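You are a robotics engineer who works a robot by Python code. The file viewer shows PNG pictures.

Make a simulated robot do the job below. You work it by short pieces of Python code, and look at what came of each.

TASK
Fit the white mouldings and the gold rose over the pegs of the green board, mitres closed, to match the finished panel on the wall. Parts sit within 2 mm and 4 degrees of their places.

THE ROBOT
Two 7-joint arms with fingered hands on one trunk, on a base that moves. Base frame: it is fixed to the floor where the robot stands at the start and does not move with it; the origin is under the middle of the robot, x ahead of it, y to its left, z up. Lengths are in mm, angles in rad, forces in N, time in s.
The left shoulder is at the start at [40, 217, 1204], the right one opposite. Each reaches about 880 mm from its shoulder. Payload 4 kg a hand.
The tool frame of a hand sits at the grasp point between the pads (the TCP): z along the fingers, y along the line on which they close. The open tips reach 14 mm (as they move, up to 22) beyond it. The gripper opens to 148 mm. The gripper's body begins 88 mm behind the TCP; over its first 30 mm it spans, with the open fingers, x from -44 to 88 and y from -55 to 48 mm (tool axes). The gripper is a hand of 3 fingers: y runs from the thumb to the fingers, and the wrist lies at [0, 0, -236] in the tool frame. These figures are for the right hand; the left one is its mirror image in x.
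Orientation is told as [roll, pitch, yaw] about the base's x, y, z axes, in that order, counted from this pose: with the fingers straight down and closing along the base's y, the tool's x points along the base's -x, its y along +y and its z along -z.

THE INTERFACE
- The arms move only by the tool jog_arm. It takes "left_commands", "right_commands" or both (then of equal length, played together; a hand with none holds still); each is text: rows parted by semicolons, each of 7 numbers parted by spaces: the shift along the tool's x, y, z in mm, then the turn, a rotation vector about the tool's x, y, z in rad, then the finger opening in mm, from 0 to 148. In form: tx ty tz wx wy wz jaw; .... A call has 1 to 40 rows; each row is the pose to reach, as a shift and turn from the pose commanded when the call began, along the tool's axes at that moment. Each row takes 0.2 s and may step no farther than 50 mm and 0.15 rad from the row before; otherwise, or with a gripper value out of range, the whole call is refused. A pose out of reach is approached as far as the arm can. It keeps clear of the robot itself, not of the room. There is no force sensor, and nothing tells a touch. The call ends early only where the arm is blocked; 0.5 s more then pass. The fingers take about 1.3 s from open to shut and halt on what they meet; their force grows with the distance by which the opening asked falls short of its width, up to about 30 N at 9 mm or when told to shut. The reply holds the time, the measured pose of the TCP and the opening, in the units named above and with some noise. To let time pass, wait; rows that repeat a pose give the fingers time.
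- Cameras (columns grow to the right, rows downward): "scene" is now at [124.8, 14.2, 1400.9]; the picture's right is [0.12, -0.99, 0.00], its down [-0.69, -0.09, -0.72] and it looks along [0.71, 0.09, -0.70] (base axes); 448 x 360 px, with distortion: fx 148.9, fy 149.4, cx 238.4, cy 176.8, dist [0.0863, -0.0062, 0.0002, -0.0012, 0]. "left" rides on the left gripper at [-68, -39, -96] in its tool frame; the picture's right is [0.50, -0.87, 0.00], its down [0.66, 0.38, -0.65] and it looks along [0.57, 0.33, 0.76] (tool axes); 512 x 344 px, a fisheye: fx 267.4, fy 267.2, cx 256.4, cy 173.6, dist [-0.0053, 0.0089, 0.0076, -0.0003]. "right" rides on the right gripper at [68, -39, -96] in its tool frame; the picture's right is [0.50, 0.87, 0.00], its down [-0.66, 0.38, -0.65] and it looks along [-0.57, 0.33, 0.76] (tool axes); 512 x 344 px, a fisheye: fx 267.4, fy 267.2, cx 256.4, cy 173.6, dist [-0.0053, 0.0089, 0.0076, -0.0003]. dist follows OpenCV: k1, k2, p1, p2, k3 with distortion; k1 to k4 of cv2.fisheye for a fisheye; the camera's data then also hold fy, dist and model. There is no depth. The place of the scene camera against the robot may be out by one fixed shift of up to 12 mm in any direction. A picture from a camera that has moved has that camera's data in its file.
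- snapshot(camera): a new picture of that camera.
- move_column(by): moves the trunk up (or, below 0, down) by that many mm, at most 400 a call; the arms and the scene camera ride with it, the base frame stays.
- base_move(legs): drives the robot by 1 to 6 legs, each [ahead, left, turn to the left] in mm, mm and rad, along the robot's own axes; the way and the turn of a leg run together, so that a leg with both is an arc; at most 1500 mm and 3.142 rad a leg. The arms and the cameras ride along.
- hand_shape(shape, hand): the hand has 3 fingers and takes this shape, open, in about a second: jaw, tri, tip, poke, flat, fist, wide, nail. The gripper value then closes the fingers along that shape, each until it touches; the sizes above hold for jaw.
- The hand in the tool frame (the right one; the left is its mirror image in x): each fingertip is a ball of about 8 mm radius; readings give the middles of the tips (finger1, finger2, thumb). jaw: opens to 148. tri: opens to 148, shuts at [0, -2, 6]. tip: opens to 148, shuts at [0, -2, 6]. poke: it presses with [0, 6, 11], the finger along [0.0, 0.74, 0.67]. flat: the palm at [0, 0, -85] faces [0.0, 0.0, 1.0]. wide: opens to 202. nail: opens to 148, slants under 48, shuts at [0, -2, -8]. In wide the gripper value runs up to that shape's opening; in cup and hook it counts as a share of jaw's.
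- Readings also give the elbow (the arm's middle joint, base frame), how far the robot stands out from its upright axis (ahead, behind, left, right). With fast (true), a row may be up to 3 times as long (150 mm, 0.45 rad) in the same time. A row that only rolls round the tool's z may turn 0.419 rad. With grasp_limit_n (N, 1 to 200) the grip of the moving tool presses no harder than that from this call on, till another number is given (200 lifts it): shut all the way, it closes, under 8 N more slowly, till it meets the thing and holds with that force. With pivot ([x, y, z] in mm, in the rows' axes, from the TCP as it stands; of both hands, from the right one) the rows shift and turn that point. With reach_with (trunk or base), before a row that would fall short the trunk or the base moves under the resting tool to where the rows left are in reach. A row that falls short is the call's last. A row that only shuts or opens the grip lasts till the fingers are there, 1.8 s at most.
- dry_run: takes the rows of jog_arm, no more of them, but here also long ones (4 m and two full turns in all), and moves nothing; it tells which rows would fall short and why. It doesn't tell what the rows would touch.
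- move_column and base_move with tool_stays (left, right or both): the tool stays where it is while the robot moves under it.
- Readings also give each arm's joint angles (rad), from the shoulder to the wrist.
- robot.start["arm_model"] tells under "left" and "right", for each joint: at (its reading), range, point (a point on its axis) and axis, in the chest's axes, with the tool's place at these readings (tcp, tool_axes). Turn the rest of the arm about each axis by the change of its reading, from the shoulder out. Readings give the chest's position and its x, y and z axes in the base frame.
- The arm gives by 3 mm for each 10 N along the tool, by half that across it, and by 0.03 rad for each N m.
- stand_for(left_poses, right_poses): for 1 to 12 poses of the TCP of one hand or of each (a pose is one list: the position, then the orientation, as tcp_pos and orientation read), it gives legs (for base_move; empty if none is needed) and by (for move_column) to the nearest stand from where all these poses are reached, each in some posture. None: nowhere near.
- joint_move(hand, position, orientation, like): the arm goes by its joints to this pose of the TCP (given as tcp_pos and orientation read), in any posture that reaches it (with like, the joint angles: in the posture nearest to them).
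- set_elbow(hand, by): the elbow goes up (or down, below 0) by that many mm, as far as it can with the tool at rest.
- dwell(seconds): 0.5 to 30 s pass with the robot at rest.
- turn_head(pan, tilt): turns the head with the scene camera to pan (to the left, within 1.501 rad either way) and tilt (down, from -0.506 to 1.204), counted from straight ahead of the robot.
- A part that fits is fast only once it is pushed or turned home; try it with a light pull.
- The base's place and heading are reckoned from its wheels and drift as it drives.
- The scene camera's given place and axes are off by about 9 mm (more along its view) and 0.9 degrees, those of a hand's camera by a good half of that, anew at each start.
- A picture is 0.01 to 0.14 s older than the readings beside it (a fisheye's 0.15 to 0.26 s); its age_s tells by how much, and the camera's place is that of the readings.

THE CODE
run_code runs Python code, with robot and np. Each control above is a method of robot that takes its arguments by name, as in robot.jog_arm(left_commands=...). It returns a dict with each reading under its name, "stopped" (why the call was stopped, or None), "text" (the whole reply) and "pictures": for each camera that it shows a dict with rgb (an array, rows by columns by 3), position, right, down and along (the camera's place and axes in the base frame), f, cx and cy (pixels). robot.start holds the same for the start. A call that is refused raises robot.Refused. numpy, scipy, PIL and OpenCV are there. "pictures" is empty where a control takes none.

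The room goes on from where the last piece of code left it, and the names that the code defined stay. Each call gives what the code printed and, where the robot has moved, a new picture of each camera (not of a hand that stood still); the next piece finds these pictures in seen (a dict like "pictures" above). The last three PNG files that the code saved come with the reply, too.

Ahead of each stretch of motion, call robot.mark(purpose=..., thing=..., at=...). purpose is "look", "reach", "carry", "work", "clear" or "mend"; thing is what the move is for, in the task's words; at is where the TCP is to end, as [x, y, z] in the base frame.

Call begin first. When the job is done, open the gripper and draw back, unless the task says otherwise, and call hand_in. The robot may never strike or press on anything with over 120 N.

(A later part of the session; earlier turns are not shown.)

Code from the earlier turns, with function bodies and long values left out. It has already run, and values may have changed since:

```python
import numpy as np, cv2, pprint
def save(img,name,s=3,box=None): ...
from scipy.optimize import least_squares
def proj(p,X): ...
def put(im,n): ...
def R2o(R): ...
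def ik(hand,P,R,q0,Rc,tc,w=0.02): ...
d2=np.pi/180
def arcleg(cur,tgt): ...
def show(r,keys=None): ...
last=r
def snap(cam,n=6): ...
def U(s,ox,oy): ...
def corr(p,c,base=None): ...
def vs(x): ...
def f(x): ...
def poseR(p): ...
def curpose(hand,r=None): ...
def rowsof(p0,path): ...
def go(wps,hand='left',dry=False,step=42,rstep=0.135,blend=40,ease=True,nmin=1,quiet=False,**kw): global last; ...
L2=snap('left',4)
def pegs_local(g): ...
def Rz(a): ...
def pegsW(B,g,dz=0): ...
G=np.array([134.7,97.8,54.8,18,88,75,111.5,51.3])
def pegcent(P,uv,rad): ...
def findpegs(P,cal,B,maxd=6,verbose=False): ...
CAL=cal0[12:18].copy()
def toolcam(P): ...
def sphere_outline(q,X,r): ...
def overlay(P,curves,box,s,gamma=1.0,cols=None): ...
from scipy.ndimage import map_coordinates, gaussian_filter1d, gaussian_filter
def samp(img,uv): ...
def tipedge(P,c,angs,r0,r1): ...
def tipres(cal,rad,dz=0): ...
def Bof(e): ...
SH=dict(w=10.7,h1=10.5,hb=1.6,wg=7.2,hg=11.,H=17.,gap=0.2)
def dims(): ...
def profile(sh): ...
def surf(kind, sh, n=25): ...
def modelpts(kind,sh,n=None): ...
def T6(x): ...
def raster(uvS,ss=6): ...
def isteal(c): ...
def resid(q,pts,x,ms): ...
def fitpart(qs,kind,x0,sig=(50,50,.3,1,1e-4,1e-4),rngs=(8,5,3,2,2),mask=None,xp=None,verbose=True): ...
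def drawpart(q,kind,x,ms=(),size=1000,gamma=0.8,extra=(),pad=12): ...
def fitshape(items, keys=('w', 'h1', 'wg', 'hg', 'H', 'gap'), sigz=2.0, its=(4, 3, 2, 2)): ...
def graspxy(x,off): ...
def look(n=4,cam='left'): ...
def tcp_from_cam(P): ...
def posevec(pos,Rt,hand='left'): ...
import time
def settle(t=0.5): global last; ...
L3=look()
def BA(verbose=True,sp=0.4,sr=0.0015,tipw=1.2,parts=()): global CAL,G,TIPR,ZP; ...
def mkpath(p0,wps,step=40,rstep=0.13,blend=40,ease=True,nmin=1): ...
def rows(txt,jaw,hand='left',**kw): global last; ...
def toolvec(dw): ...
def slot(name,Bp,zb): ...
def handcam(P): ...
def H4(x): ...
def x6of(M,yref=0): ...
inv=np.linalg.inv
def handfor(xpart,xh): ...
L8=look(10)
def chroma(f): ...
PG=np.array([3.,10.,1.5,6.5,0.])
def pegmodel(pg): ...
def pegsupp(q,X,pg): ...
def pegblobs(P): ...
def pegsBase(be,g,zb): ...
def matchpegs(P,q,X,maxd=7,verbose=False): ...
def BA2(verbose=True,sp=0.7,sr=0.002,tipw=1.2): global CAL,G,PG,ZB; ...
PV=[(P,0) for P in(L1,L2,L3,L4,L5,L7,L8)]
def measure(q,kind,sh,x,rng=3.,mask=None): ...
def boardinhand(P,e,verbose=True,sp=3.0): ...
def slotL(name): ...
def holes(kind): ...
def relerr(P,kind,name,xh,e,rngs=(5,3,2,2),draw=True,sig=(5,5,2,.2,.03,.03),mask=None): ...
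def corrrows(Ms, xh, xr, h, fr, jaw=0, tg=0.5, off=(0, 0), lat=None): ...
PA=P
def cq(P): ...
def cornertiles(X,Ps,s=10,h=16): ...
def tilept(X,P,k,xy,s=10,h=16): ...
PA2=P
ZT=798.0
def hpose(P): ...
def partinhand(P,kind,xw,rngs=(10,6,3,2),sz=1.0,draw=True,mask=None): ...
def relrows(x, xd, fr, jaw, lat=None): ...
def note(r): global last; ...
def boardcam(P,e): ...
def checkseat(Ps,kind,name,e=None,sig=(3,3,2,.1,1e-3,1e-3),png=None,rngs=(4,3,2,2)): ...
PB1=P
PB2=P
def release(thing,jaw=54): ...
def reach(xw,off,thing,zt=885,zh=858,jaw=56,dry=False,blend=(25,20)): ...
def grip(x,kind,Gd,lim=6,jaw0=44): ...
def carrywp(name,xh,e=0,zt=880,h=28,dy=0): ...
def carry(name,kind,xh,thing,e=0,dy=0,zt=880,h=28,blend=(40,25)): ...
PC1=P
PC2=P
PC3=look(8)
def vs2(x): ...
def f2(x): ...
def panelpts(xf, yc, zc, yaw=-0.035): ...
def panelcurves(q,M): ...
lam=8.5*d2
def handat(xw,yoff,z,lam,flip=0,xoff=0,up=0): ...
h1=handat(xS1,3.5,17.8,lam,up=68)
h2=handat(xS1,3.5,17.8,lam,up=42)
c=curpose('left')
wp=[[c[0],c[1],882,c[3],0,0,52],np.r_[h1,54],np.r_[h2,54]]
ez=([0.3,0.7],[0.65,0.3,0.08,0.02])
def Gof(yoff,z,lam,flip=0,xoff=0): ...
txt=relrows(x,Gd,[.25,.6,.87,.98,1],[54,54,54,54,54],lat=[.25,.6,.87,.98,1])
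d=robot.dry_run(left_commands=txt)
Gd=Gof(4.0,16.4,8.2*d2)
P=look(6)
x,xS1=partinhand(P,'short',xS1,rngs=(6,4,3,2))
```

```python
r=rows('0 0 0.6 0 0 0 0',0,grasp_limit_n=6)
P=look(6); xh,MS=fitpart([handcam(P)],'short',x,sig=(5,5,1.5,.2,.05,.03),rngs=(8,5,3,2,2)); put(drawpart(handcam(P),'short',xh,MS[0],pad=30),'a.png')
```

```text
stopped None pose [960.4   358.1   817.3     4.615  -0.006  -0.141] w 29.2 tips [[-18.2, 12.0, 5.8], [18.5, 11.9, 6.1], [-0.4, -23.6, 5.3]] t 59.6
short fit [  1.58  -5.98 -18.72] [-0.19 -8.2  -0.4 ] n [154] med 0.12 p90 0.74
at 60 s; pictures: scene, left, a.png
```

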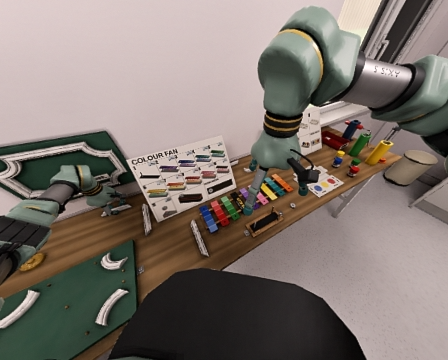

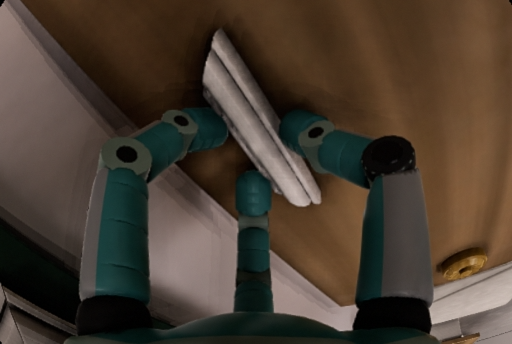

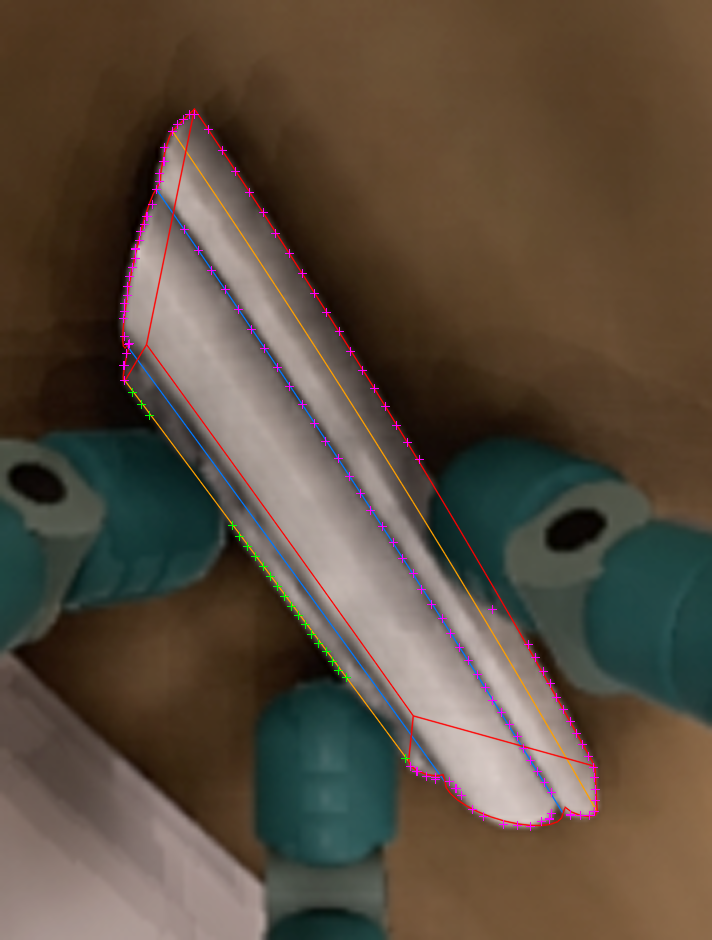

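```python
c=curpose('left')
robot.mark(purpose='carry',thing='short white moulding',at=[629,612,833])
r=go([[c[0]-6,c[1],c[2]+7,c[3],c[4],c[5],0],[c[0]-32,c[1]+3,c[2]+9,c[3]-0.03,c[4],c[5],0]],step=12,blend=5)
P=look(6); xh,MS=fitpart([handcam(P)],'short',xh,sig=(5,5,3,.2,.15,.05),rngs=(8,5,3,2,2)); put(drawpart(handcam(P),'short',xh,MS[0],pad=30),'a.png')
print(x6of(H4(hpose(P))@H4(xh)))
```

```text
rows 6 stopped None pose [931.3   362.1   817.6     4.584  -0.009  -0.15 ] err [ 2.9    1.    -8.7   -0.    -0.003 -0.009] w 25.1 
 tips [[-10.1, 8.6, 2.7], [9.7, 9.0, 3.5], [0.3, -23.0, 6.2]] q [0.469, 0.983, -0.367, 1.054, -2.628, 1.573, 3.023] elbow [633.7, 465.3, 1098.5] chest [182.9, 177.2, 1275.9]
short fit [  1.56  -7.71 -19.55] [-0.63 -8.82 -0.06] n [143] med 0.13 p90 0.64
[925.474 360.898 797.929  -1.708   0.009   0.002]
at 61 s; pictures: scene, left, a.png
```

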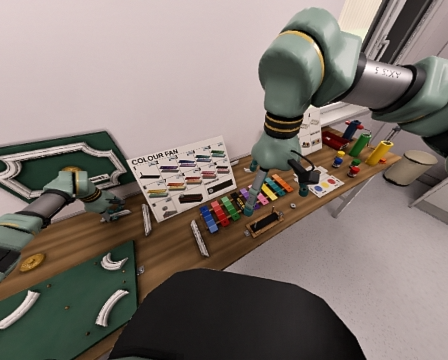

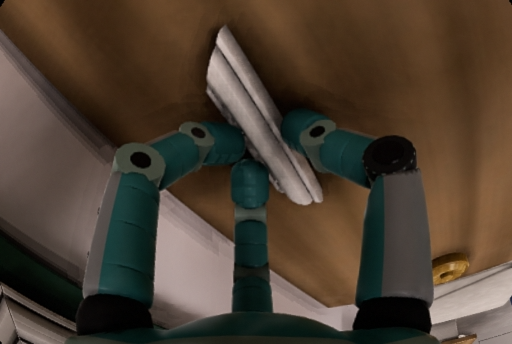

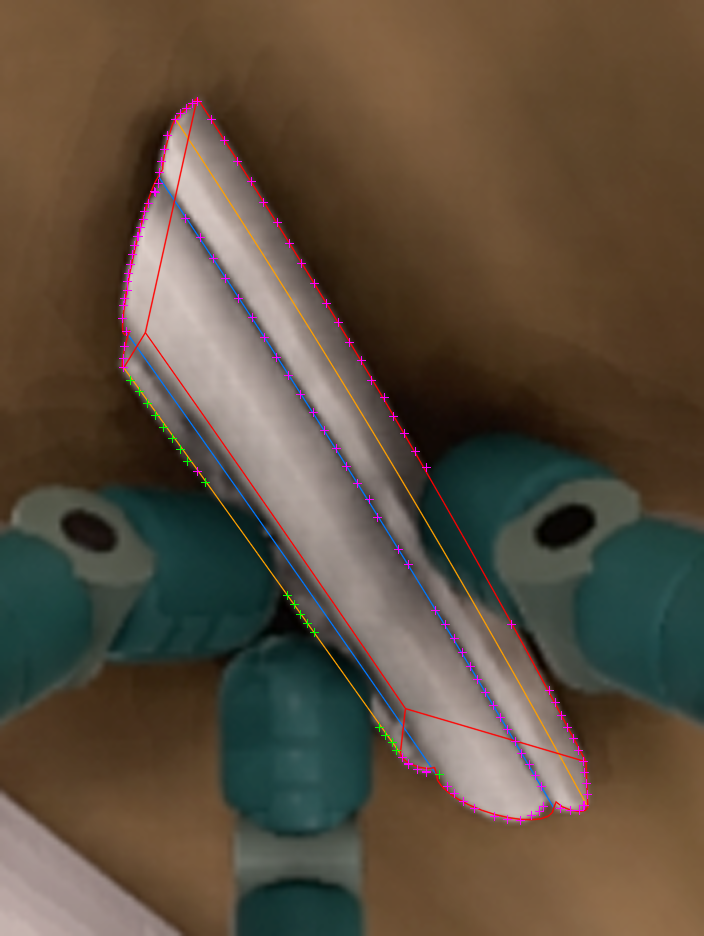

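```python
robot.mark(purpose='mend',thing='short white moulding',at=[931,361,814])
r=rows('0 0 0 0 0 0 50',50,grasp_limit_n=8)
P=look(6); x,xS1=partinhand(P,'short',x6of(H4(hpose(P))@H4(xh),4.6),rngs=(6,4,3,2))
Gd=Gof(5.5,16.0,1.0*d2)
txt=relrows(x,Gd,[.2,.55,.9,1],[50,50,50,50],lat=[.4,.8,.97,1]); d=robot.dry_run(left_commands=txt); print(txt,d['text'])
```

```text
stopped None pose [931.3   361.1   819.6     4.586  -0.012  -0.147] w 56.2 tips [[-27.9, 17.2, 5.3], [29.0, 16.9, 5.7], [0.4, -36.8, 5.5]] t 62.6
short fit [  1.51  -7.53 -20.1 ] [-0.9  -8.8  -0.09] n [181] med 0.09 p90 0.54
 world [926.2 360.7 798.6] 261.9
-0.63 0.14 1.03 0.0545 -0.0011 0.0062 50.0; -1.26 0.28 2.82 0.1089 -0.0023 0.0125 50.0; -1.53 0.34 4.62 0.1321 -0.0027 0.0151 50.0; -1.58 0.35 5.13 0.1362 -0.0028 0.0156 50.0 every row is in reach
left fingertips at the last pose, as now bent (base frame): [[943.0, 330.0, 808.0], [951.0, 386.0, 808.0], [894.0, 366.0, 808.0]]
at 63 s; pictures: scene, left, a.png
```

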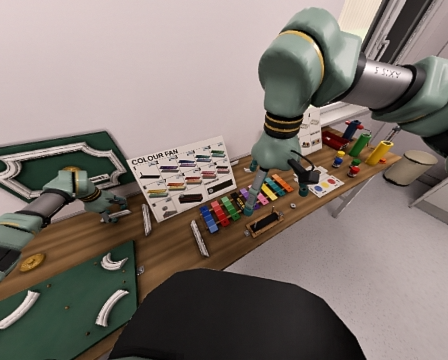

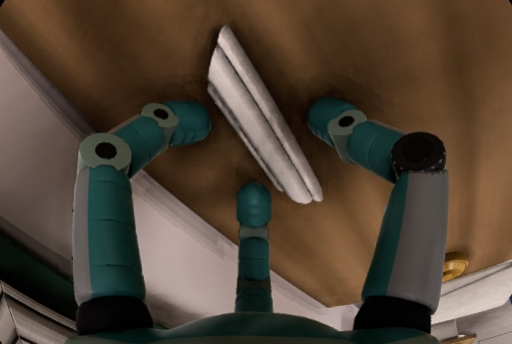

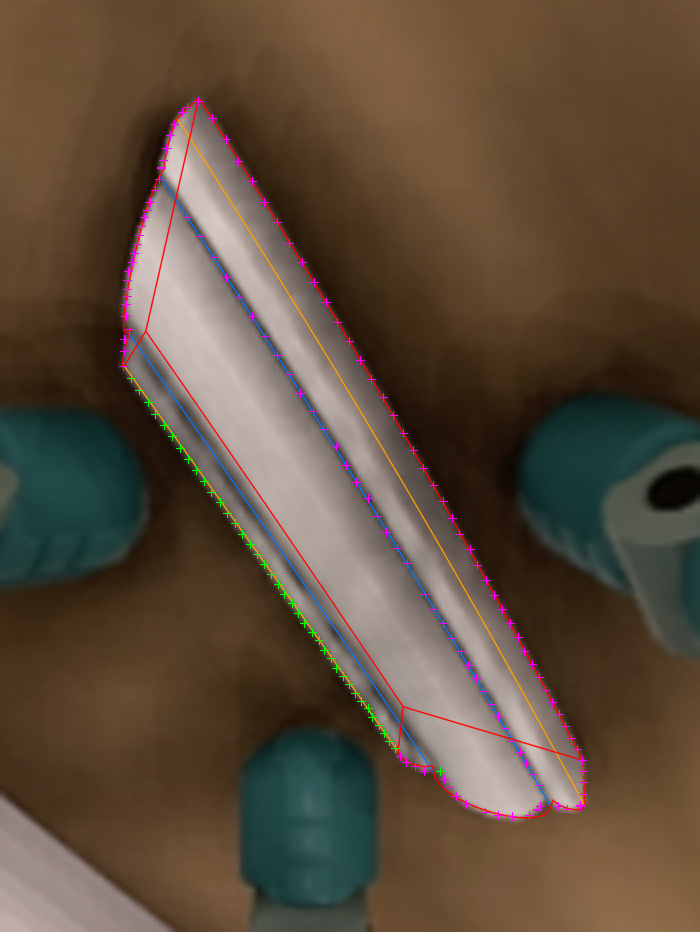

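```python
Gd=Gof(5.5,16.8,1.0*d2)
r=rows(relrows(x,Gd,[.2,.55,.9,1],[50,50,50,50],lat=[.4,.8,.97,1]),50)
P=look(6); x,xS1=partinhand(P,'short',xS1,rngs=(6,4,3,2)); print(last['left_joint angles'])
```

```text
stopped None pose [930.8   359.3   815.3     4.565   0.006  -0.012] w 53.1 tips [[-27.7, 16.2, 5.6], [27.1, 15.6, 6.1], [0.0, -38.4, 6.2]] t 64.5
short fit [ -0.33  -4.93 -17.49] [ 0.36 -1.06 -0.08] n [185] med 0.13 p90 0.53
 world [926.1 360.2 797.8] 261.9
[0.67, 0.927, -0.494, 0.796, -2.637, 1.686, 2.82]
at 64 s; pictures: scene, left, a.png
```

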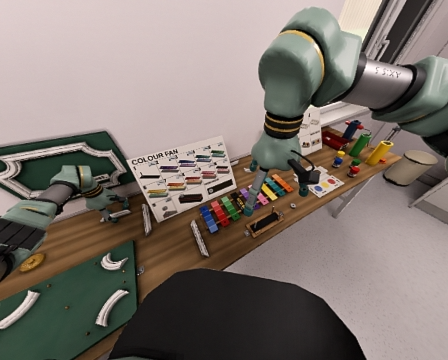

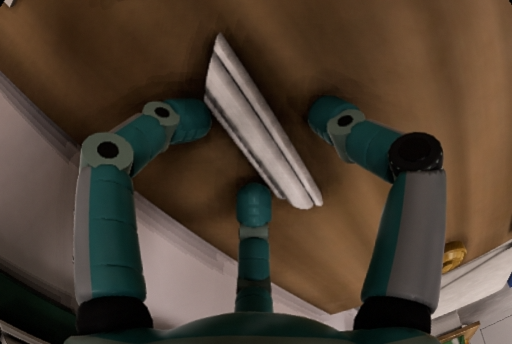

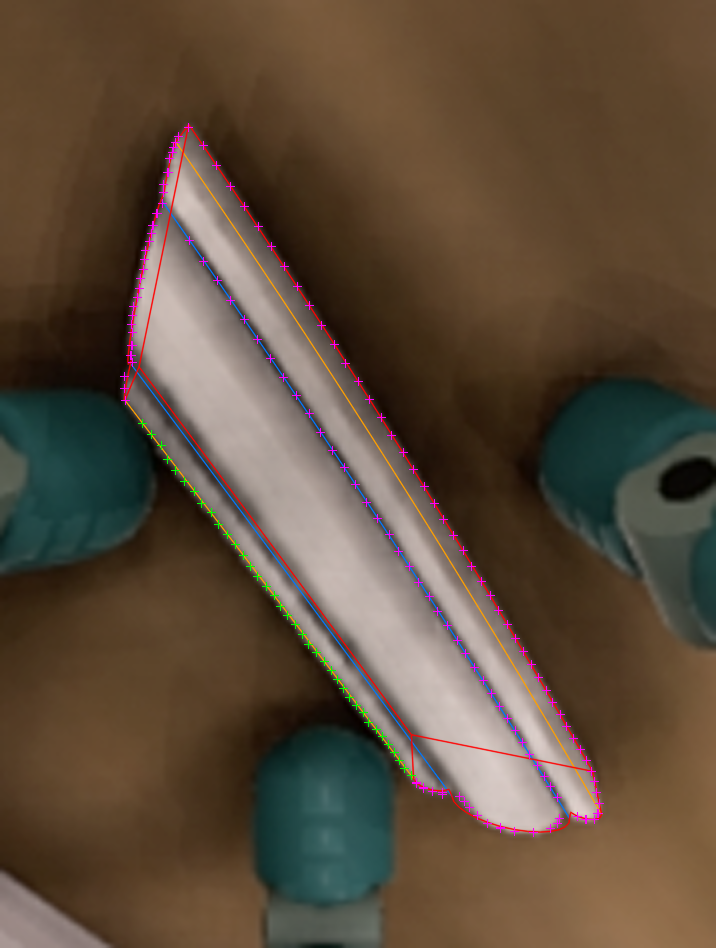

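```python
r=rows('0 0 0 0 0 0 42; 0 -0.5 1.8 0 0 0 0',0,grasp_limit_n=6)
P=look(6); xh,MS=fitpart([handcam(P)],'short',x,sig=(5,5,1.5,.2,.05,.03),rngs=(8,5,3,2,2)); put(drawpart(handcam(P),'short',xh,MS[0],pad=30),'a.png')
```

```text
stopped None pose [930.    361.2   814.      4.565   0.008  -0.012] w 36.2 tips [[-15.5, 10.7, 3.0], [15.2, 10.0, 3.5], [0.2, -25.7, 5.4]] t 65.5
short fit [  0.24  -8.15 -15.34] [-0.33 -1.05 -0.45] n [159] med 0.13 p90 0.63
at 65 s; pictures: scene, left, a.png
```

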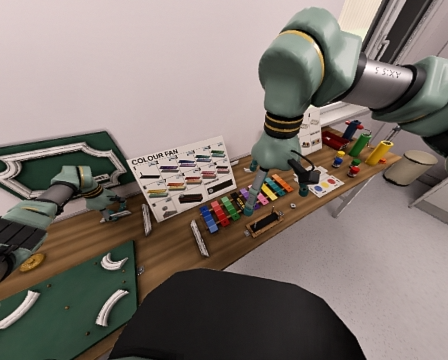

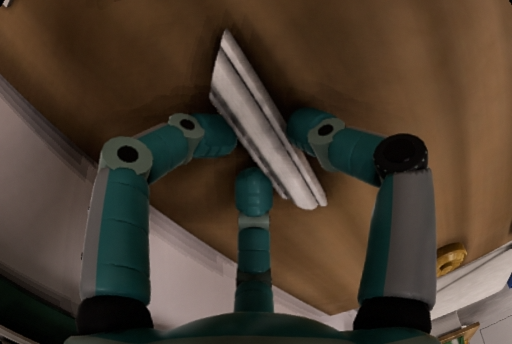

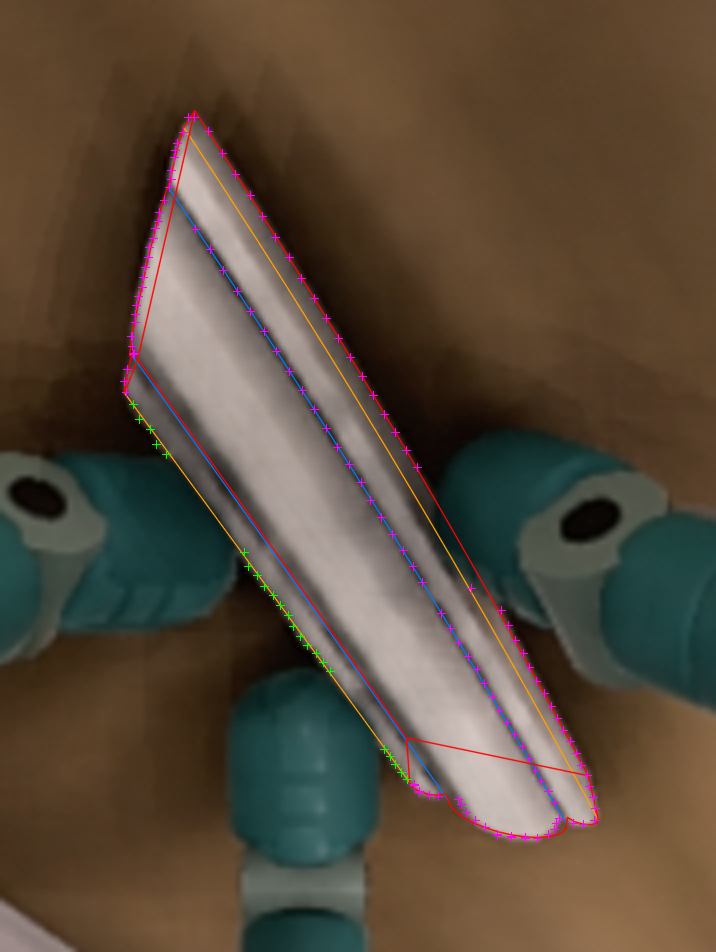

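```python
def carry2(name,xh,thing,via,e=0,dy=0,zt=880,h=30,blend=None):
    wp=carrywp(name,xh,e,zt,h,dy); wp=list(via)+wp[1:]; ez=([0.2,0.55],[0.65,0.3,0.08,0.02]); blend=blend or [30]*len(via)+[25]
    d=go(wp,dry=True,blend=blend,ease=ez)
    if 'every row' not in d['text']: return None
    robot.mark(purpose='carry',thing=thing,at=[float(wp[-1][0]),float(wp[-1][1]),831])
    go(wp,blend=blend,ease=ez); P=look(8); P['e']=e
    return P
c=curpose('left')
P=carry2('L',xh,'short white moulding',[[c[0]-20,c[1]+5,878,c[3]-0.1,0,0,0]])
xh,Ms,xr=relerr(P,'short','L',xh,0); PV.append((P,0)); PD1=P
checkseat([P],'arc','FL'); checkseat([P],'arc','FR'); checkseat([P],'arc','NR')
```

```text
16 every row is in reach
left fingertips at the last pose, as now bent (base frame): [[613.0, 594.0, 856.0], [643.0, 593.0, 856.0], [629.0, 629.0, 854.0]]
rows 16 stopped None pose [628.7   603.5   860.6     3.112   0.001  -0.003] err [ 0.291 -0.914  0.014 -0.001  0.001 -0.003] w 30.7 
 tips [[-11.9, 9.4, 3.9], [11.5, 8.1, 3.6], [0.1, -22.8, 3.7]] q [0.133, 1.925, -1.574, 1.873, -1.229, 0.155, 1.824] elbow [567.3, 593.5, 1370.3] chest [184.1, 176.7, 1272.8]
pegs [0, 3, 4, 7, 8, 9, 10] res [0.1 0.1 0.1 0.1 0.2 0.1 0.2] vs prior [-2.52  -0.664 -0.062  0.     0.001 -0.002] sd [0.08 0.2  0.27]
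short fit [  0.06  -9.71 -17.08] [  0.83 -19.43   0.44] n [121] med 0.18 p90 0.74
part in slot frame [ 2.81  0.19 28.36] [  1.16 -19.48   0.57] holes [[2.81, -0.12, 28.65], [2.8, 0.5, 28.06]]
FL seat [ 0.8  -0.52  1.78] [ 0.27 -0.   -0.01] [50]
FR seat [-0.49 -0.25  0.72] [-0.23 -0.    0.  ] [12]
NR seat [ 1.3  -2.21 -1.06] [ 1.33  0.01 -0.  ] [111]
at 69 s; pictures: scene, left, a.png
```

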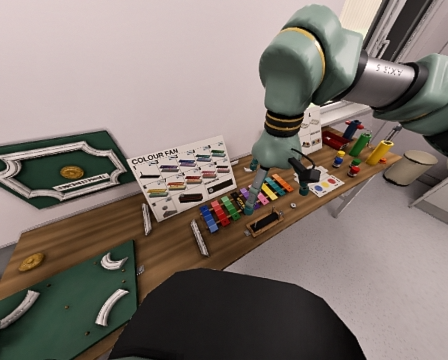

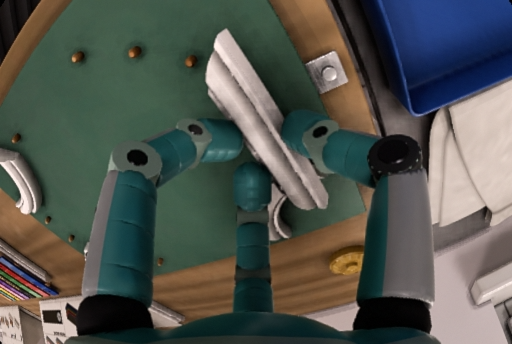

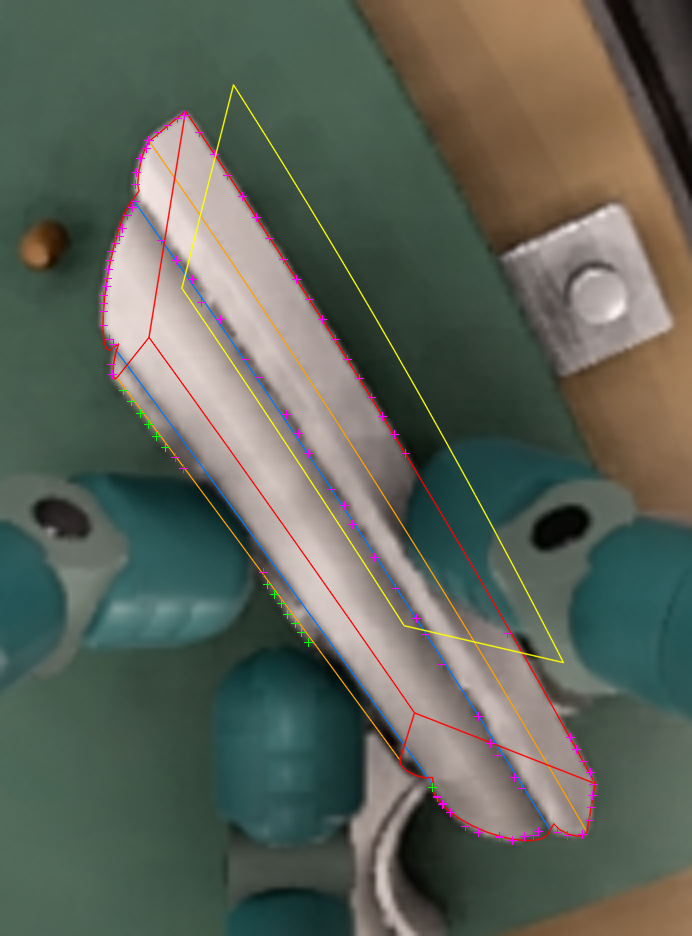

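```python
txt=corrrows(Ms,xh,xr,15.5,[.1,.3,.6,.85,.97,1],tg=0.92,lat=[.15,.42,.7,.9,.98,1],off=(0.5,-0.3)); d=robot.dry_run(left_commands=txt); print(txt,d['text'])
if 'every row' in d['text']:
    r=rows(txt,0); print(last['left_joint angles'])
    P=look(8); xh,Ms,xr=relerr(P,'short','L',xh,0,sig=(5,5,3,.2,.15,.05),rngs=(8,5,3,2,2))
```

```text
0.36 -0.88 0.85 -0.0469 -0.0026 0.0027 0.0; 1.01 -2.52 2.74 -0.1313 -0.0068 0.0076 0.0; 1.68 -4.27 6.02 -0.2189 -0.0107 0.0129 0.0; 2.16 -5.55 8.91 -0.2814 -0.0133 0.0167 0.0; 2.35 -6.06 10.35 -0.3064 -0.0142 0.0182 0.0; 2.39 -6.19 10.71 -0.3127 -0.0144 0.0186 0.0 every row is in reach
left fingertips at the last pose, as now bent (base frame): [[618.0, 600.0, 847.0], [642.0, 600.0, 847.0], [631.0, 630.0, 837.0]]
stopped None pose [631.1   609.7   847.7     3.094  -0.31    0.025] w 29.3 tips [[-11.7, 9.2, 2.8], [11.9, 9.3, 3.1], [0.4, -22.6, 5.7]] t 70.8
[1.047, 1.953, -2.206, 1.559, -0.738, 0.689, 0.819]
pegs [0, 7, 8, 9, 10] res [0.2 0.4 0.3 0.2 0.2] vs prior [-2.609  0.726  0.375 -0.001  0.002 -0.001] sd [0.12 0.28 0.36]
short fit [ -1.46 -10.71 -20.36] [  1.37 -30.3    1.03] n [108] med 0.34 p90 0.92
part in slot frame [-0.54 -1.35  9.88] [  0.58 -12.53   0.67] holes [[-0.53, -1.51, 10.13], [-0.54, -1.2, 9.64]]
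at 71 s; pictures: scene, left, a.png
```

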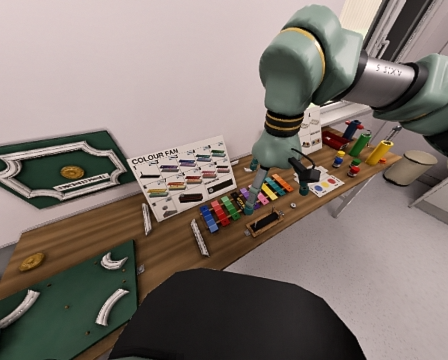

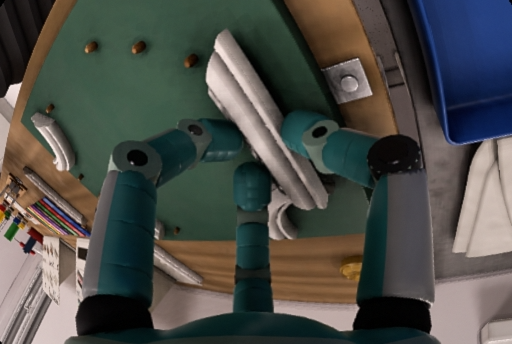

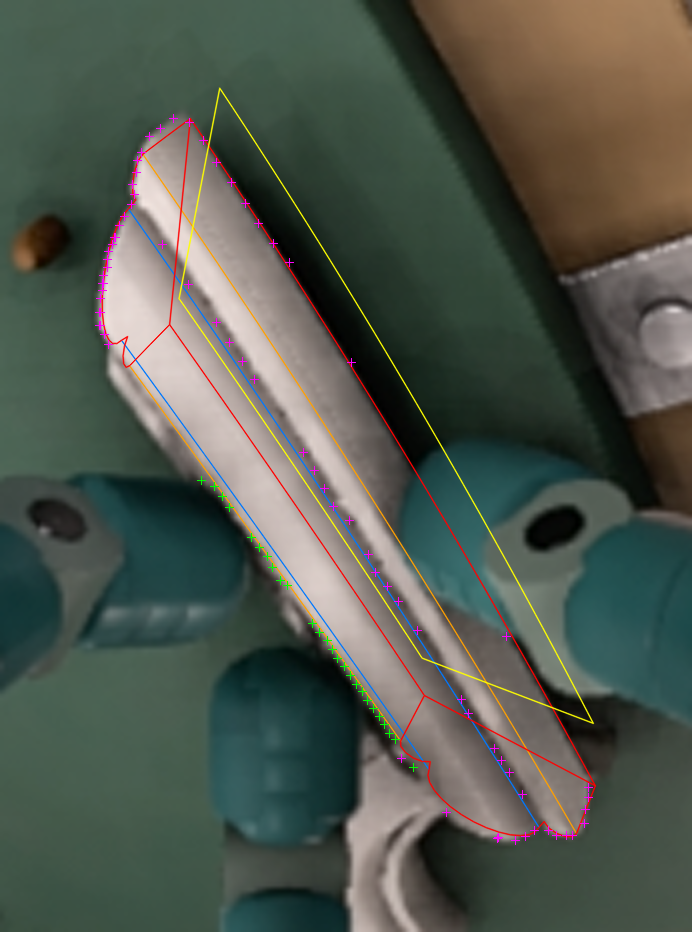

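```python
xh0=np.array([0.06,-9.71,-17.08,0.83*d2,-19.43*d2,0.44*d2])
xh,Ms,xr=relerr(P,'short','L',xh0,0,sig=(2,2,1.5,.05,.06,.03),rngs=(3,2,2,1.5)); PD2=P
```

```text
pegs [0, 7, 8, 9, 10] res [0.2 0.4 0.3 0.2 0.2] vs prior [-2.609  0.726  0.375 -0.001  0.002 -0.001] sd [0.12 0.28 0.36]
short fit [  0.06  -9.76 -16.8 ] [  0.52 -19.82   0.43] n [106] med 0.17 p90 1.0
part in slot frame [ 0.95 -1.56 13.58] [-0.31 -2.05 -0.06] holes [[0.95, -1.46, 13.56], [0.95, -1.66, 13.61]]
at 71 s; pictures: a.png
```

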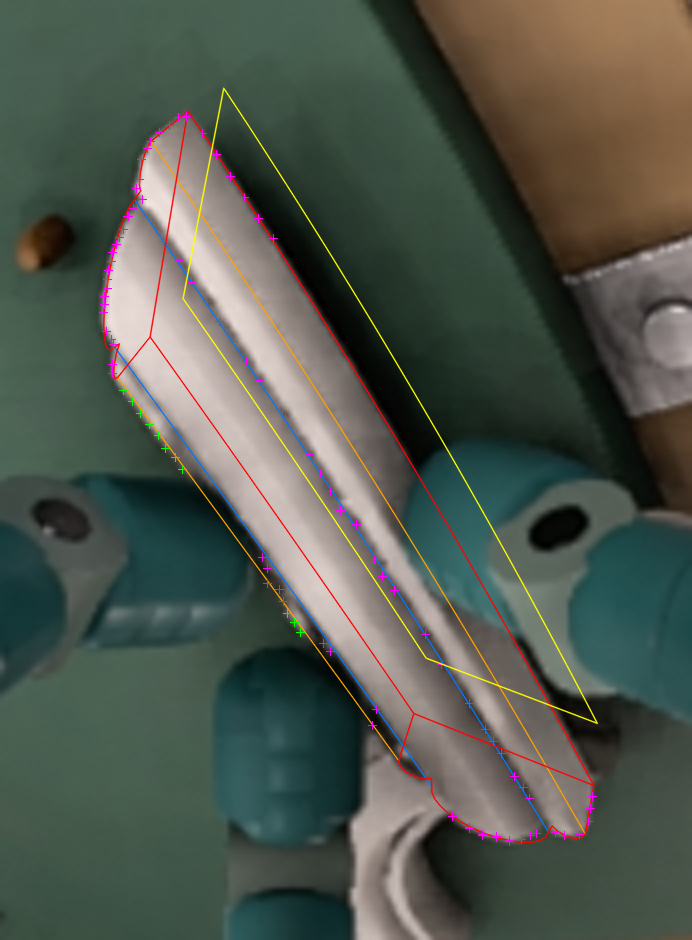

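```python
robot.mark(purpose='work',thing='short white moulding',at=[631,608,835])
r=rows(corrrows(Ms,xh,xr,-0.5,[.15,.35,.6,.85,1,1],lat=[.6,.95,1,1,1,1],off=(0.25,-0.2),tg=0.3),0)
P=look(8); xh,Ms,xr=relerr(P,'short','L',xh,0,sig=(2,2,1.5,.05,.06,.03),rngs=(3,2,2,1.5)); print(x6of(Ms).round(2))
```

```text
stopped None pose [630.1   610.9   836.3     3.102  -0.315   0.021] w 29.5 tips [[-10.0, 10.5, 3.1], [10.9, 9.5, 2.0], [0.0, -21.2, 4.4]] t 72.1
pegs [0, 7, 8, 9] res [0.1 0.1 0.1 0.2] vs prior [-1.58   1.283 -1.364 -0.    -0.     0.001] sd [0.11 0.35 0.41]
short fit [  0.07  -9.17 -17.46] [ -0.42 -22.48  -0.05] n [108] med 0.15 p90 1.17
part in slot frame [ 0.22 -2.71  3.16] [-0.81 -4.29 -0.49] holes [[0.22, -2.46, 2.99], [0.22, -2.95, 3.33]]
[ -0.19  -7.58 -21.3    0.    -0.32   0.01]
at 72 s; pictures: scene, left, a.png
```

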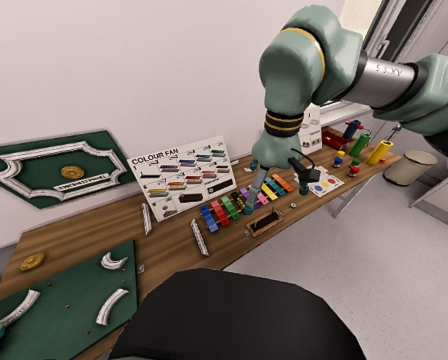

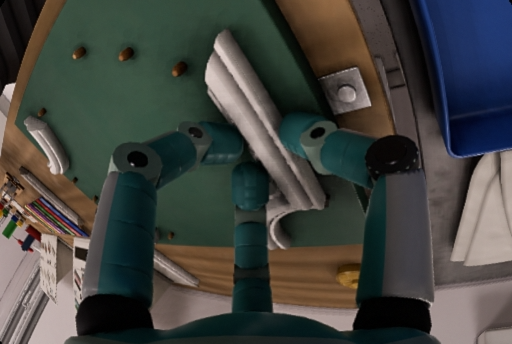

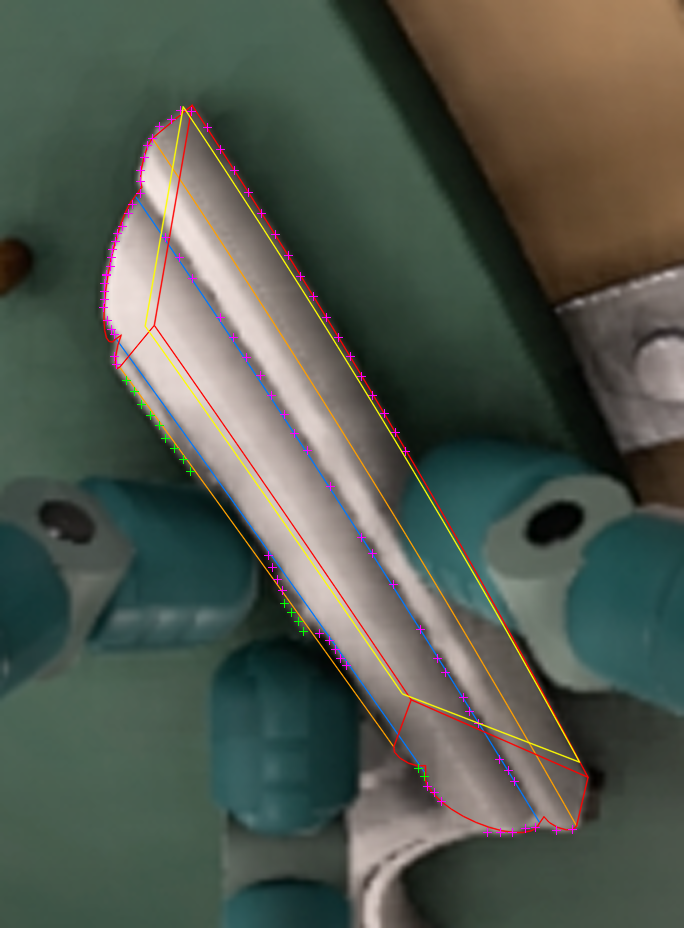

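```python
BD=np.array([127.,-126.5,163.5,-163.5,-1.3])  # x+, x-, y+, y-, z of top against peg base
def bedgepts(bd):
    t=np.linspace(0.02,0.98,60); P_=[];T_=[]
    for k in range(4):
        if k<2: P_.append(np.c_[np.full(60,bd[k]),-160+320*t,np.full(60,bd[4])]); T_.append(np.tile([1 if k==0 else -1,0,0],(60,1)))
        else: P_.append(np.c_[-124+248*t,np.full(60,bd[k]),np.full(60,bd[4])]); T_.append(np.tile([0,1 if k==2 else -1,0],(60,1)))
    return np.concatenate(P_),np.concatenate(T_).astype(float)
def bedges(q,xb,rng=4):
    f=q['flt']; ch=chroma(f); R,t=T6(xb); X,N=bedgepts(BD); out=[]
    W=X@R.T+t; uv=proj(q,W); tg=proj(q,W+np.cross(N,[0,0,1])@R.T)-uv; o=proj(q,W+N@R.T)-uv; ts=np.arange(-rng-4,rng+4.01,0.2)
    for i in range(len(X)):
        if not(9<uv[i,0]<502 and 9<uv[i,1]<334) or (W[i]-q['position'])@q['along']<0: continue
        nn=np.array([-tg[i,1],tg[i,0]]); nn/=np.linalg.norm(nn); nn*=np.sign(nn@o[i])
        line=uv[i]+np.outer(ts,nn); col=samp(f,line); c=samp(ch,line)
        if not np.all((c[:8]<-0.09)&(c[:8]>-0.2)) or isteal(col).sum()>8 or np.ptp(col[:8,1])>8: continue
        g=np.linalg.norm(np.gradient(gaussian_filter1d(col,2,axis=0),axis=0),axis=1)/0.2
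        ks=[k for k in range(15,len(ts)-15) if g[k]>=g[k-1] and g[k]>g[k+1] and g[k]>9]
        if not ks: continue
        k=ks[0]; Ci,Co=col[k-10],col[k+10]
        if not -0.2<c[k-10]<-0.08: continue
        a=(col[k-10:k+11]-Co)@(Ci-Co)/np.sum((Ci-Co)**2); kk=np.where((a[:-1]>0.5)&(a[1:]<=0.5))[0]
        if len(kk)!=1: continue
        kk=kk[0]; out.append((i,line[k-10+kk]+nn*0.2*(a[kk]-0.5)/(a[kk]-a[kk+1]),nn,1.0,0))
    return out
Pl=[L2,L3,L8,PA,PA2,PB1,PB2,PC1,PC2,PC3,PD1]
XB=[boardinhand(Q,0,verbose=False) for Q in Pl]; EM=[bedges(handcam(Q),xb) for Q,xb in zip(Pl,XB)]; print([len(e) for e in EM])
L_=np.c_[pegs_local(G),np.zeros(17)]
def fe(y):
    bd=y[:5]; g=y[5:13]; X=bedgepts(bd)[0]; r=[[(g[0]-G[0])*100]]; Lp=np.c_[pegs_local(g),np.zeros(17)]
    for k,Q in enumerate(Pl):
        xb=y[13+6*k:][:6]; q=handcam(Q); R,t=T6(xb); ids=list(Q['sup'])
        r+=[((pegsupp(q,Lp[ids]@R.T+t,PG)-np.array([Q['sup'][i] for i in ids]))/0.55).ravel(),resid(q,X,xb,EM[k])/0.5,(xb-XB[k])/[10,10,10,.1,.006,.006]]
    return np.concatenate(r)
se=least_squares(fe,np.r_[BD,G,np.ravel(XB)],loss='cauchy',x_scale='jac',max_nfev=25); BD=se.x[:5].copy(); print(BD,se.x[5:13]-G,np.median(np.abs(se.fun)))
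print(((se.x[13:].reshape(-1,6)-XB)*[1,1,1,1000,1000,1000]).round(1)); G=se.x[5:13].copy()
boardinhand0=boardinhand
def boardinhand(P,e,verbose=True,sp=3.0):
    x=boardinhand0(P,e,verbose=False); x1=x.copy(); q=handcam(P); L=np.c_[pegs_local(G),np.zeros(17)]; X=bedgepts(BD)[0]
    for rg in(4,2.5):
        R,t=T6(x); sup=matchpegs(P,q,L@R.T+t,maxd=4); ids=list(sup); ob=np.array([sup[i] for i in ids]); em=bedges(q,x,rg)
        def f(y):
            R,t=T6(y); return np.r_[((pegsupp(q,L[ids]@R.T+t,PG)-ob)/0.55).ravel(),resid(q,X,y,em)/0.5,(y-x1)/[10,10,sp,.03,.004,.004]]
        s=least_squares(f,x,loss='cauchy',x_scale=[1,1,1,.01,.01,.01]); x=s.x
    sd=np.sqrt(np.diag(inv(s.jac.T@s.jac))); P['sup']=sup
    if verbose: print('pegs',ids,'edges',len(em),'med',np.median(np.abs(resid(q,X,x,em))).round(2) if em else None,'shift',(x-x1).round(3),'sd',sd[:3].round(2))
    return x
xh,Ms,xr=relerr(PD2,'short','L',xh0,0,sig=(2,2,1.5,.05,.06,.03),rngs=(3,2,2,1.5),draw=False)
xh,Ms,xr=relerr(P,'short','L',xh0,0,sig=(2,2,1.5,.05,.06,.03),rngs=(3,2,2,1.5))
save(P['rgb'],'b.png',8,(190,10,360,260))
```

```text
[89, 58, 82, 81, 103, 95, 90, 114, 92, 69, 77]
[ 127.426 -127.002  164.07  -163.873   -1.321] [-0.    -0.081 -0.035 -0.014  0.008 -0.027  0.144 -0.042] 0.3020279927594032
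[[-0.1  0.3 -0.2  1.4  0.4 -0.9]
 [-0.1  0.8 -0.2  1.6 -0.4 -1.5]
 [ 0.1 -0.1  0.1 -0.1 -1.3 -1.1]
 [ 0.1 -0.1  0.1 -0.3 -0.6 -1.6]
 [-0.3  0.1 -0.1  1.4  0.3 -3.3]
 [ 0.1 -0.1  0.  -0.1 -1.9  0.1]
 [ 0.1 -0.2  0.2 -0.4 -1.8 -1.5]
 [-0.  -0.1  0.   1.  -2.1 -0.3]
 [ 0.1  0.  -0.1 -0.9  0.9 -2.7]
 [ 0.1 -0.   0.1 -1.3  0.7 -1.8]
 [ 0.   0.2  0.   0.1 -1.8  4.4]]
pegs [0, 7, 8, 9, 10] edges 102 med 0.12 shift [-0.34  -0.98   0.014  0.003 -0.003 -0.002] sd [0.1  0.1  0.13]
short fit [  0.04  -9.8  -16.83] [  0.49 -20.17   0.31] n [106] med 0.21 p90 1.07
part in slot frame [ 0.92 -0.69 13.22] [-0.51 -2.17 -0.06] holes [[0.92, -0.53, 13.19], [0.92, -0.85, 13.24]]
pegs [0, 7, 8, 9] edges 96 med 0.09 shift [-0.396 -1.259  0.351  0.002 -0.004 -0.001] sd [0.11 0.11 0.13]
short fit [ -0.07 -10.55 -16.64] [  0.88 -23.93  -1.66] n [88] med 0.33 p90 1.06
part in slot frame [ 0.22 -2.83  2.89] [ 0.15 -5.52 -1.96] holes [[0.23, -2.91, 2.28], [0.2, -2.75, 3.5]]
at 72 s; pictures: a.png, b.png
```

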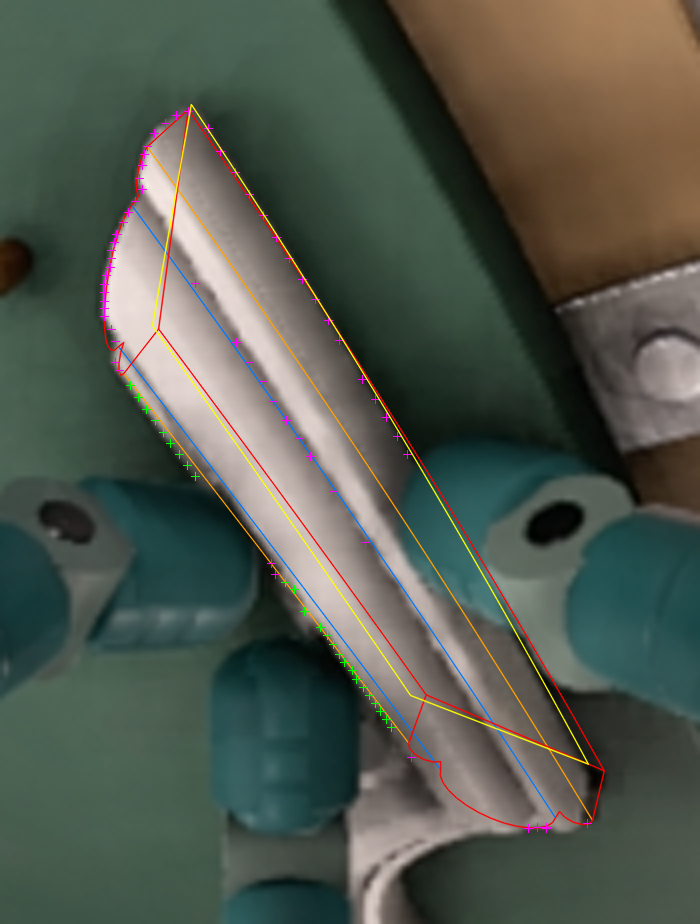

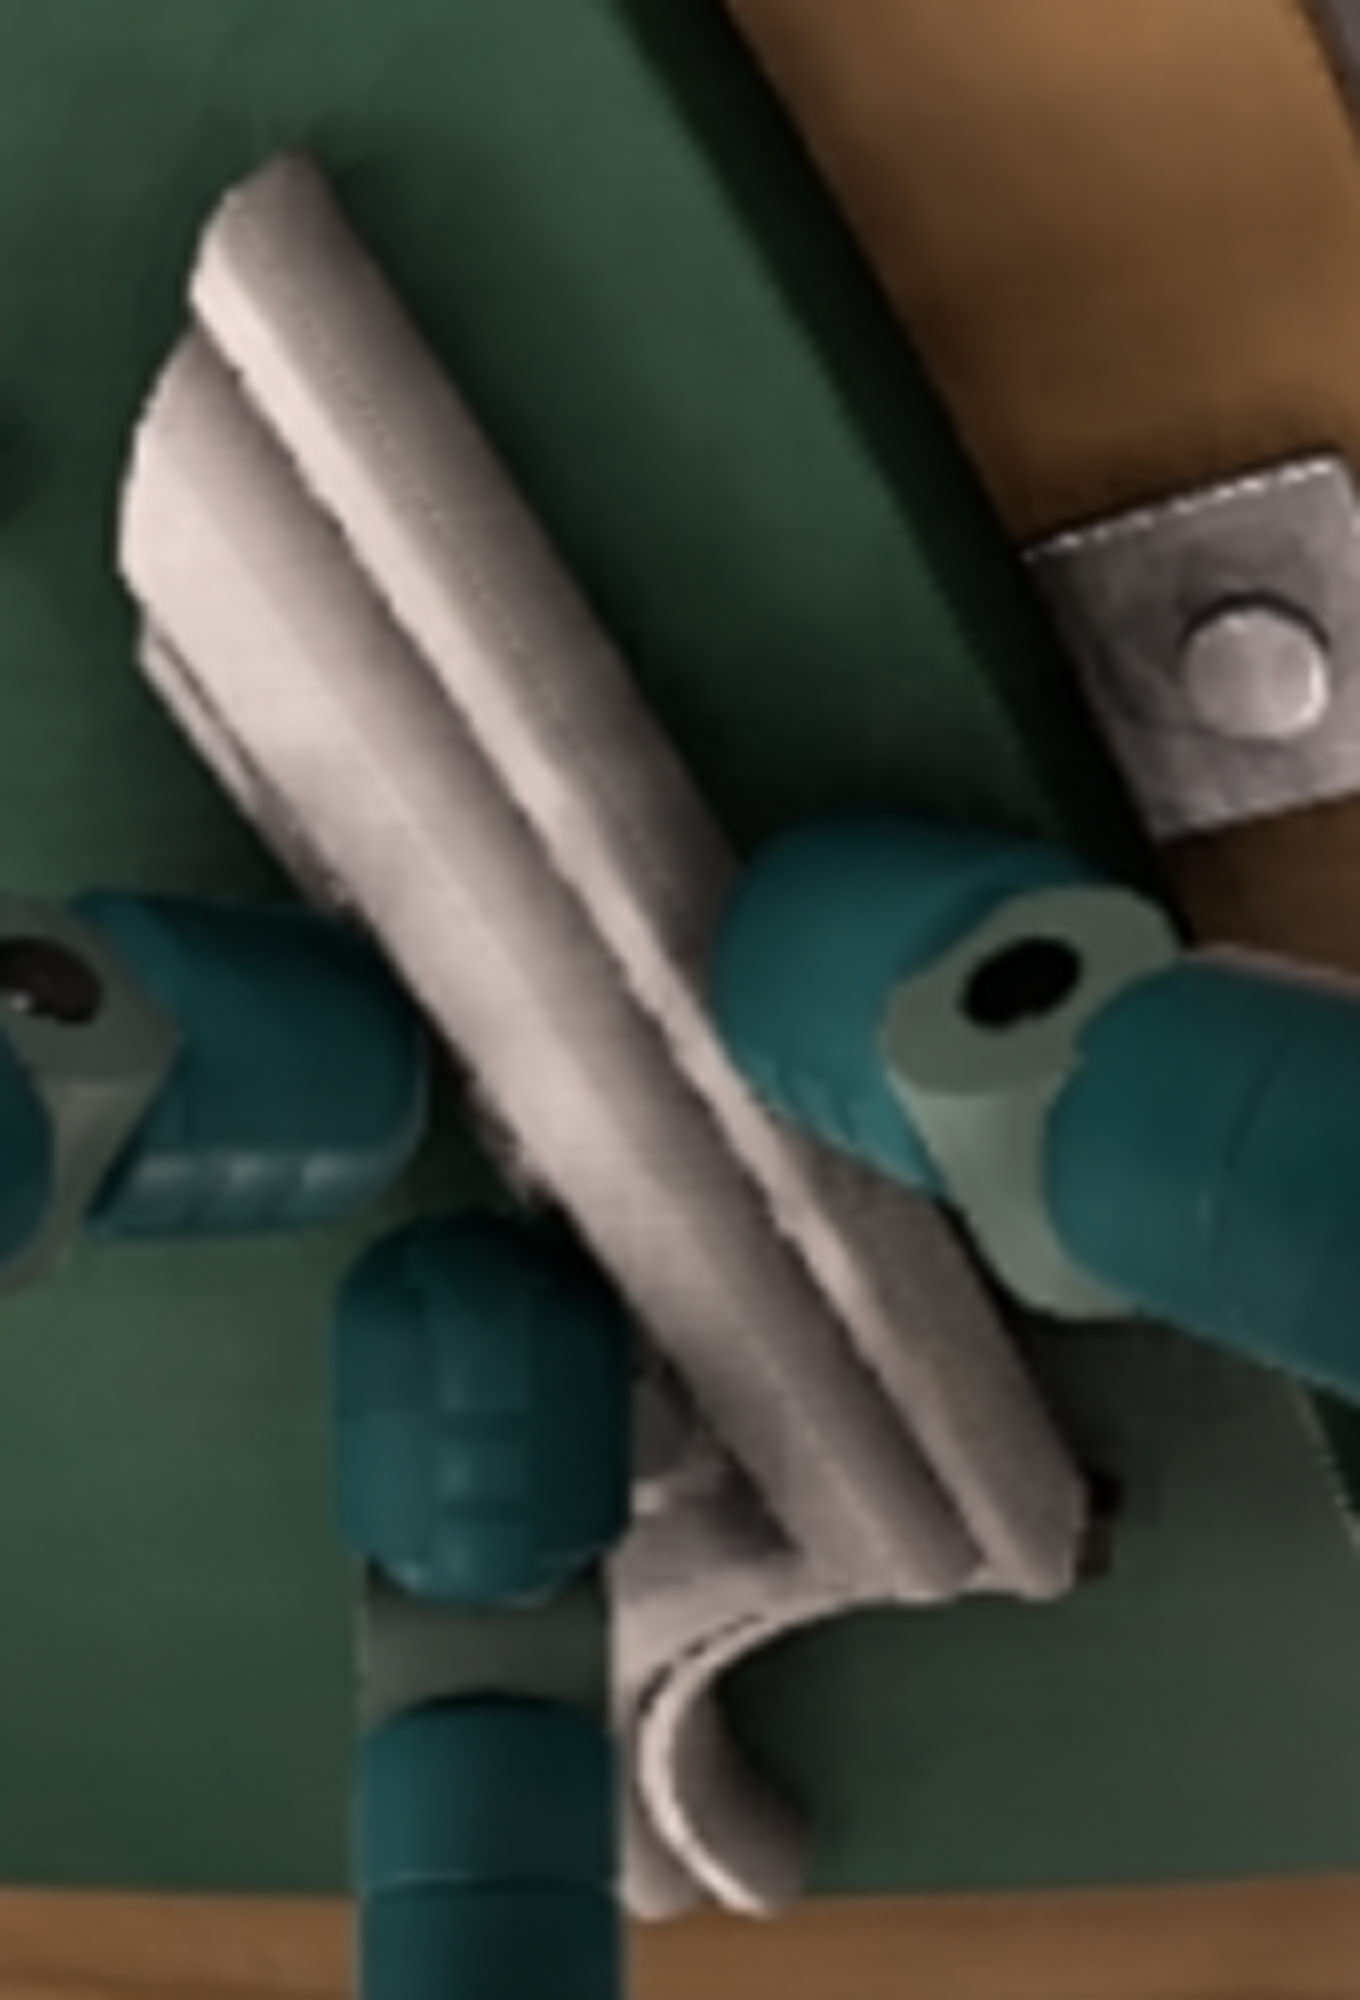

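```python
def score(qs,kind,x,mask=None):
    pts=modelpts(kind,SH)[1]; s=0
    for q in qs:
        ms=measure(q,kind,SH,x,1.5,mask); w=np.array([m[3] for m in ms]); r=resid(q,pts,x,ms)/np.maximum(w,1e-3); s+=np.sum(w*np.exp(-0.5*(r/0.5)**2))
    return s
def multifit(qs,kind,x0,sig,starts=8,spread=(.8,1.,.8,.012,.05,.012),mask=None,extra=(),verbose=True):
    rs=np.random.RandomState(0); res=[]
    for k in range(starts+len(extra)):
        xs=np.array(extra[k-starts]) if k>=starts else np.array(x0)+(rs.randn(6)*spread if k else 0)
        x,MS=fitpart(qs,kind,xs,sig=sig,rngs=(4,3,2,2,1.5) if k%2==0 else (2.5,2,2,1.5),xp=x0,verbose=False,mask=mask); res.append((score(qs,kind,x,mask),x,MS))
    res.sort(key=lambda t:-t[0])
    if verbose:
        for s_,x,_ in res[:3]: print('  score %.1f'%s_,x[:3].round(2),(x[3:]/d2).round(2))
    return res[0][1],res[0][2]
def relerr(P,kind,name,xh,e,draw=True,sig=(4,4,2,.1,.15,.04),mask=None,starts=6,extra=(),spread=(.8,1.,.8,.012,.05,.012)):
    xb=boardinhand(P,e); q=handcam(P)
    xh,MS=multifit([q],kind,xh,sig,starts,mask=mask,extra=extra,spread=spread)
    Ms=H4(xb)@H4(slotL(name)); rel=inv(Ms)@H4(xh); xr=x6of(rel,xh[3]-x6of(Ms,xh[3])[3])
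    hl=holes(kind); he=hl@rel[:3,:3].T+rel[:3,3]-hl
    print('part in slot frame',xr[:3].round(2),(xr[3:]/d2).round(2),'holes',he.round(2).tolist())
    if draw:
        S,_=modelpts(kind,SH); ex=[proj(q,np.r_[S[0],S[-1][::-1],S[0][:1]]@Ms[:3,:3].T+Ms[:3,3])]
        put(drawpart(q,kind,xh,MS[0],pad=25,extra=ex),'a.png')
    return xh,Ms,xr
t0=time.time(); xh,Ms,xr=relerr(P,'short','L',np.array([0.07,-9.17,-17.46,-0.42*d2,-22*d2,0]),0,starts=10); print(time.time()-t0)
```

```text
pegs [0, 7, 8, 9] edges 96 med 0.09 shift [-0.396 -1.259  0.351  0.002 -0.004 -0.001] sd [0.11 0.11 0.13]
  score 59.1 [ -1.99  -9.4  -21.83] [  1.16 -30.5    2.49]
  score 58.9 [  0.09  -9.05 -17.54] [ -0.37 -21.98   0.31]
  score 58.0 [  0.13  -9.14 -17.48] [ -0.37 -22.07   0.  ]
part in slot frame [-1.64 -0.08 -1.69] [  1.07 -12.07   2.1 ] holes [[-1.63, -0.34, -0.97], [-1.66, 0.18, -2.4]]
17.454734802246094
at 72 s; pictures: a.png
```

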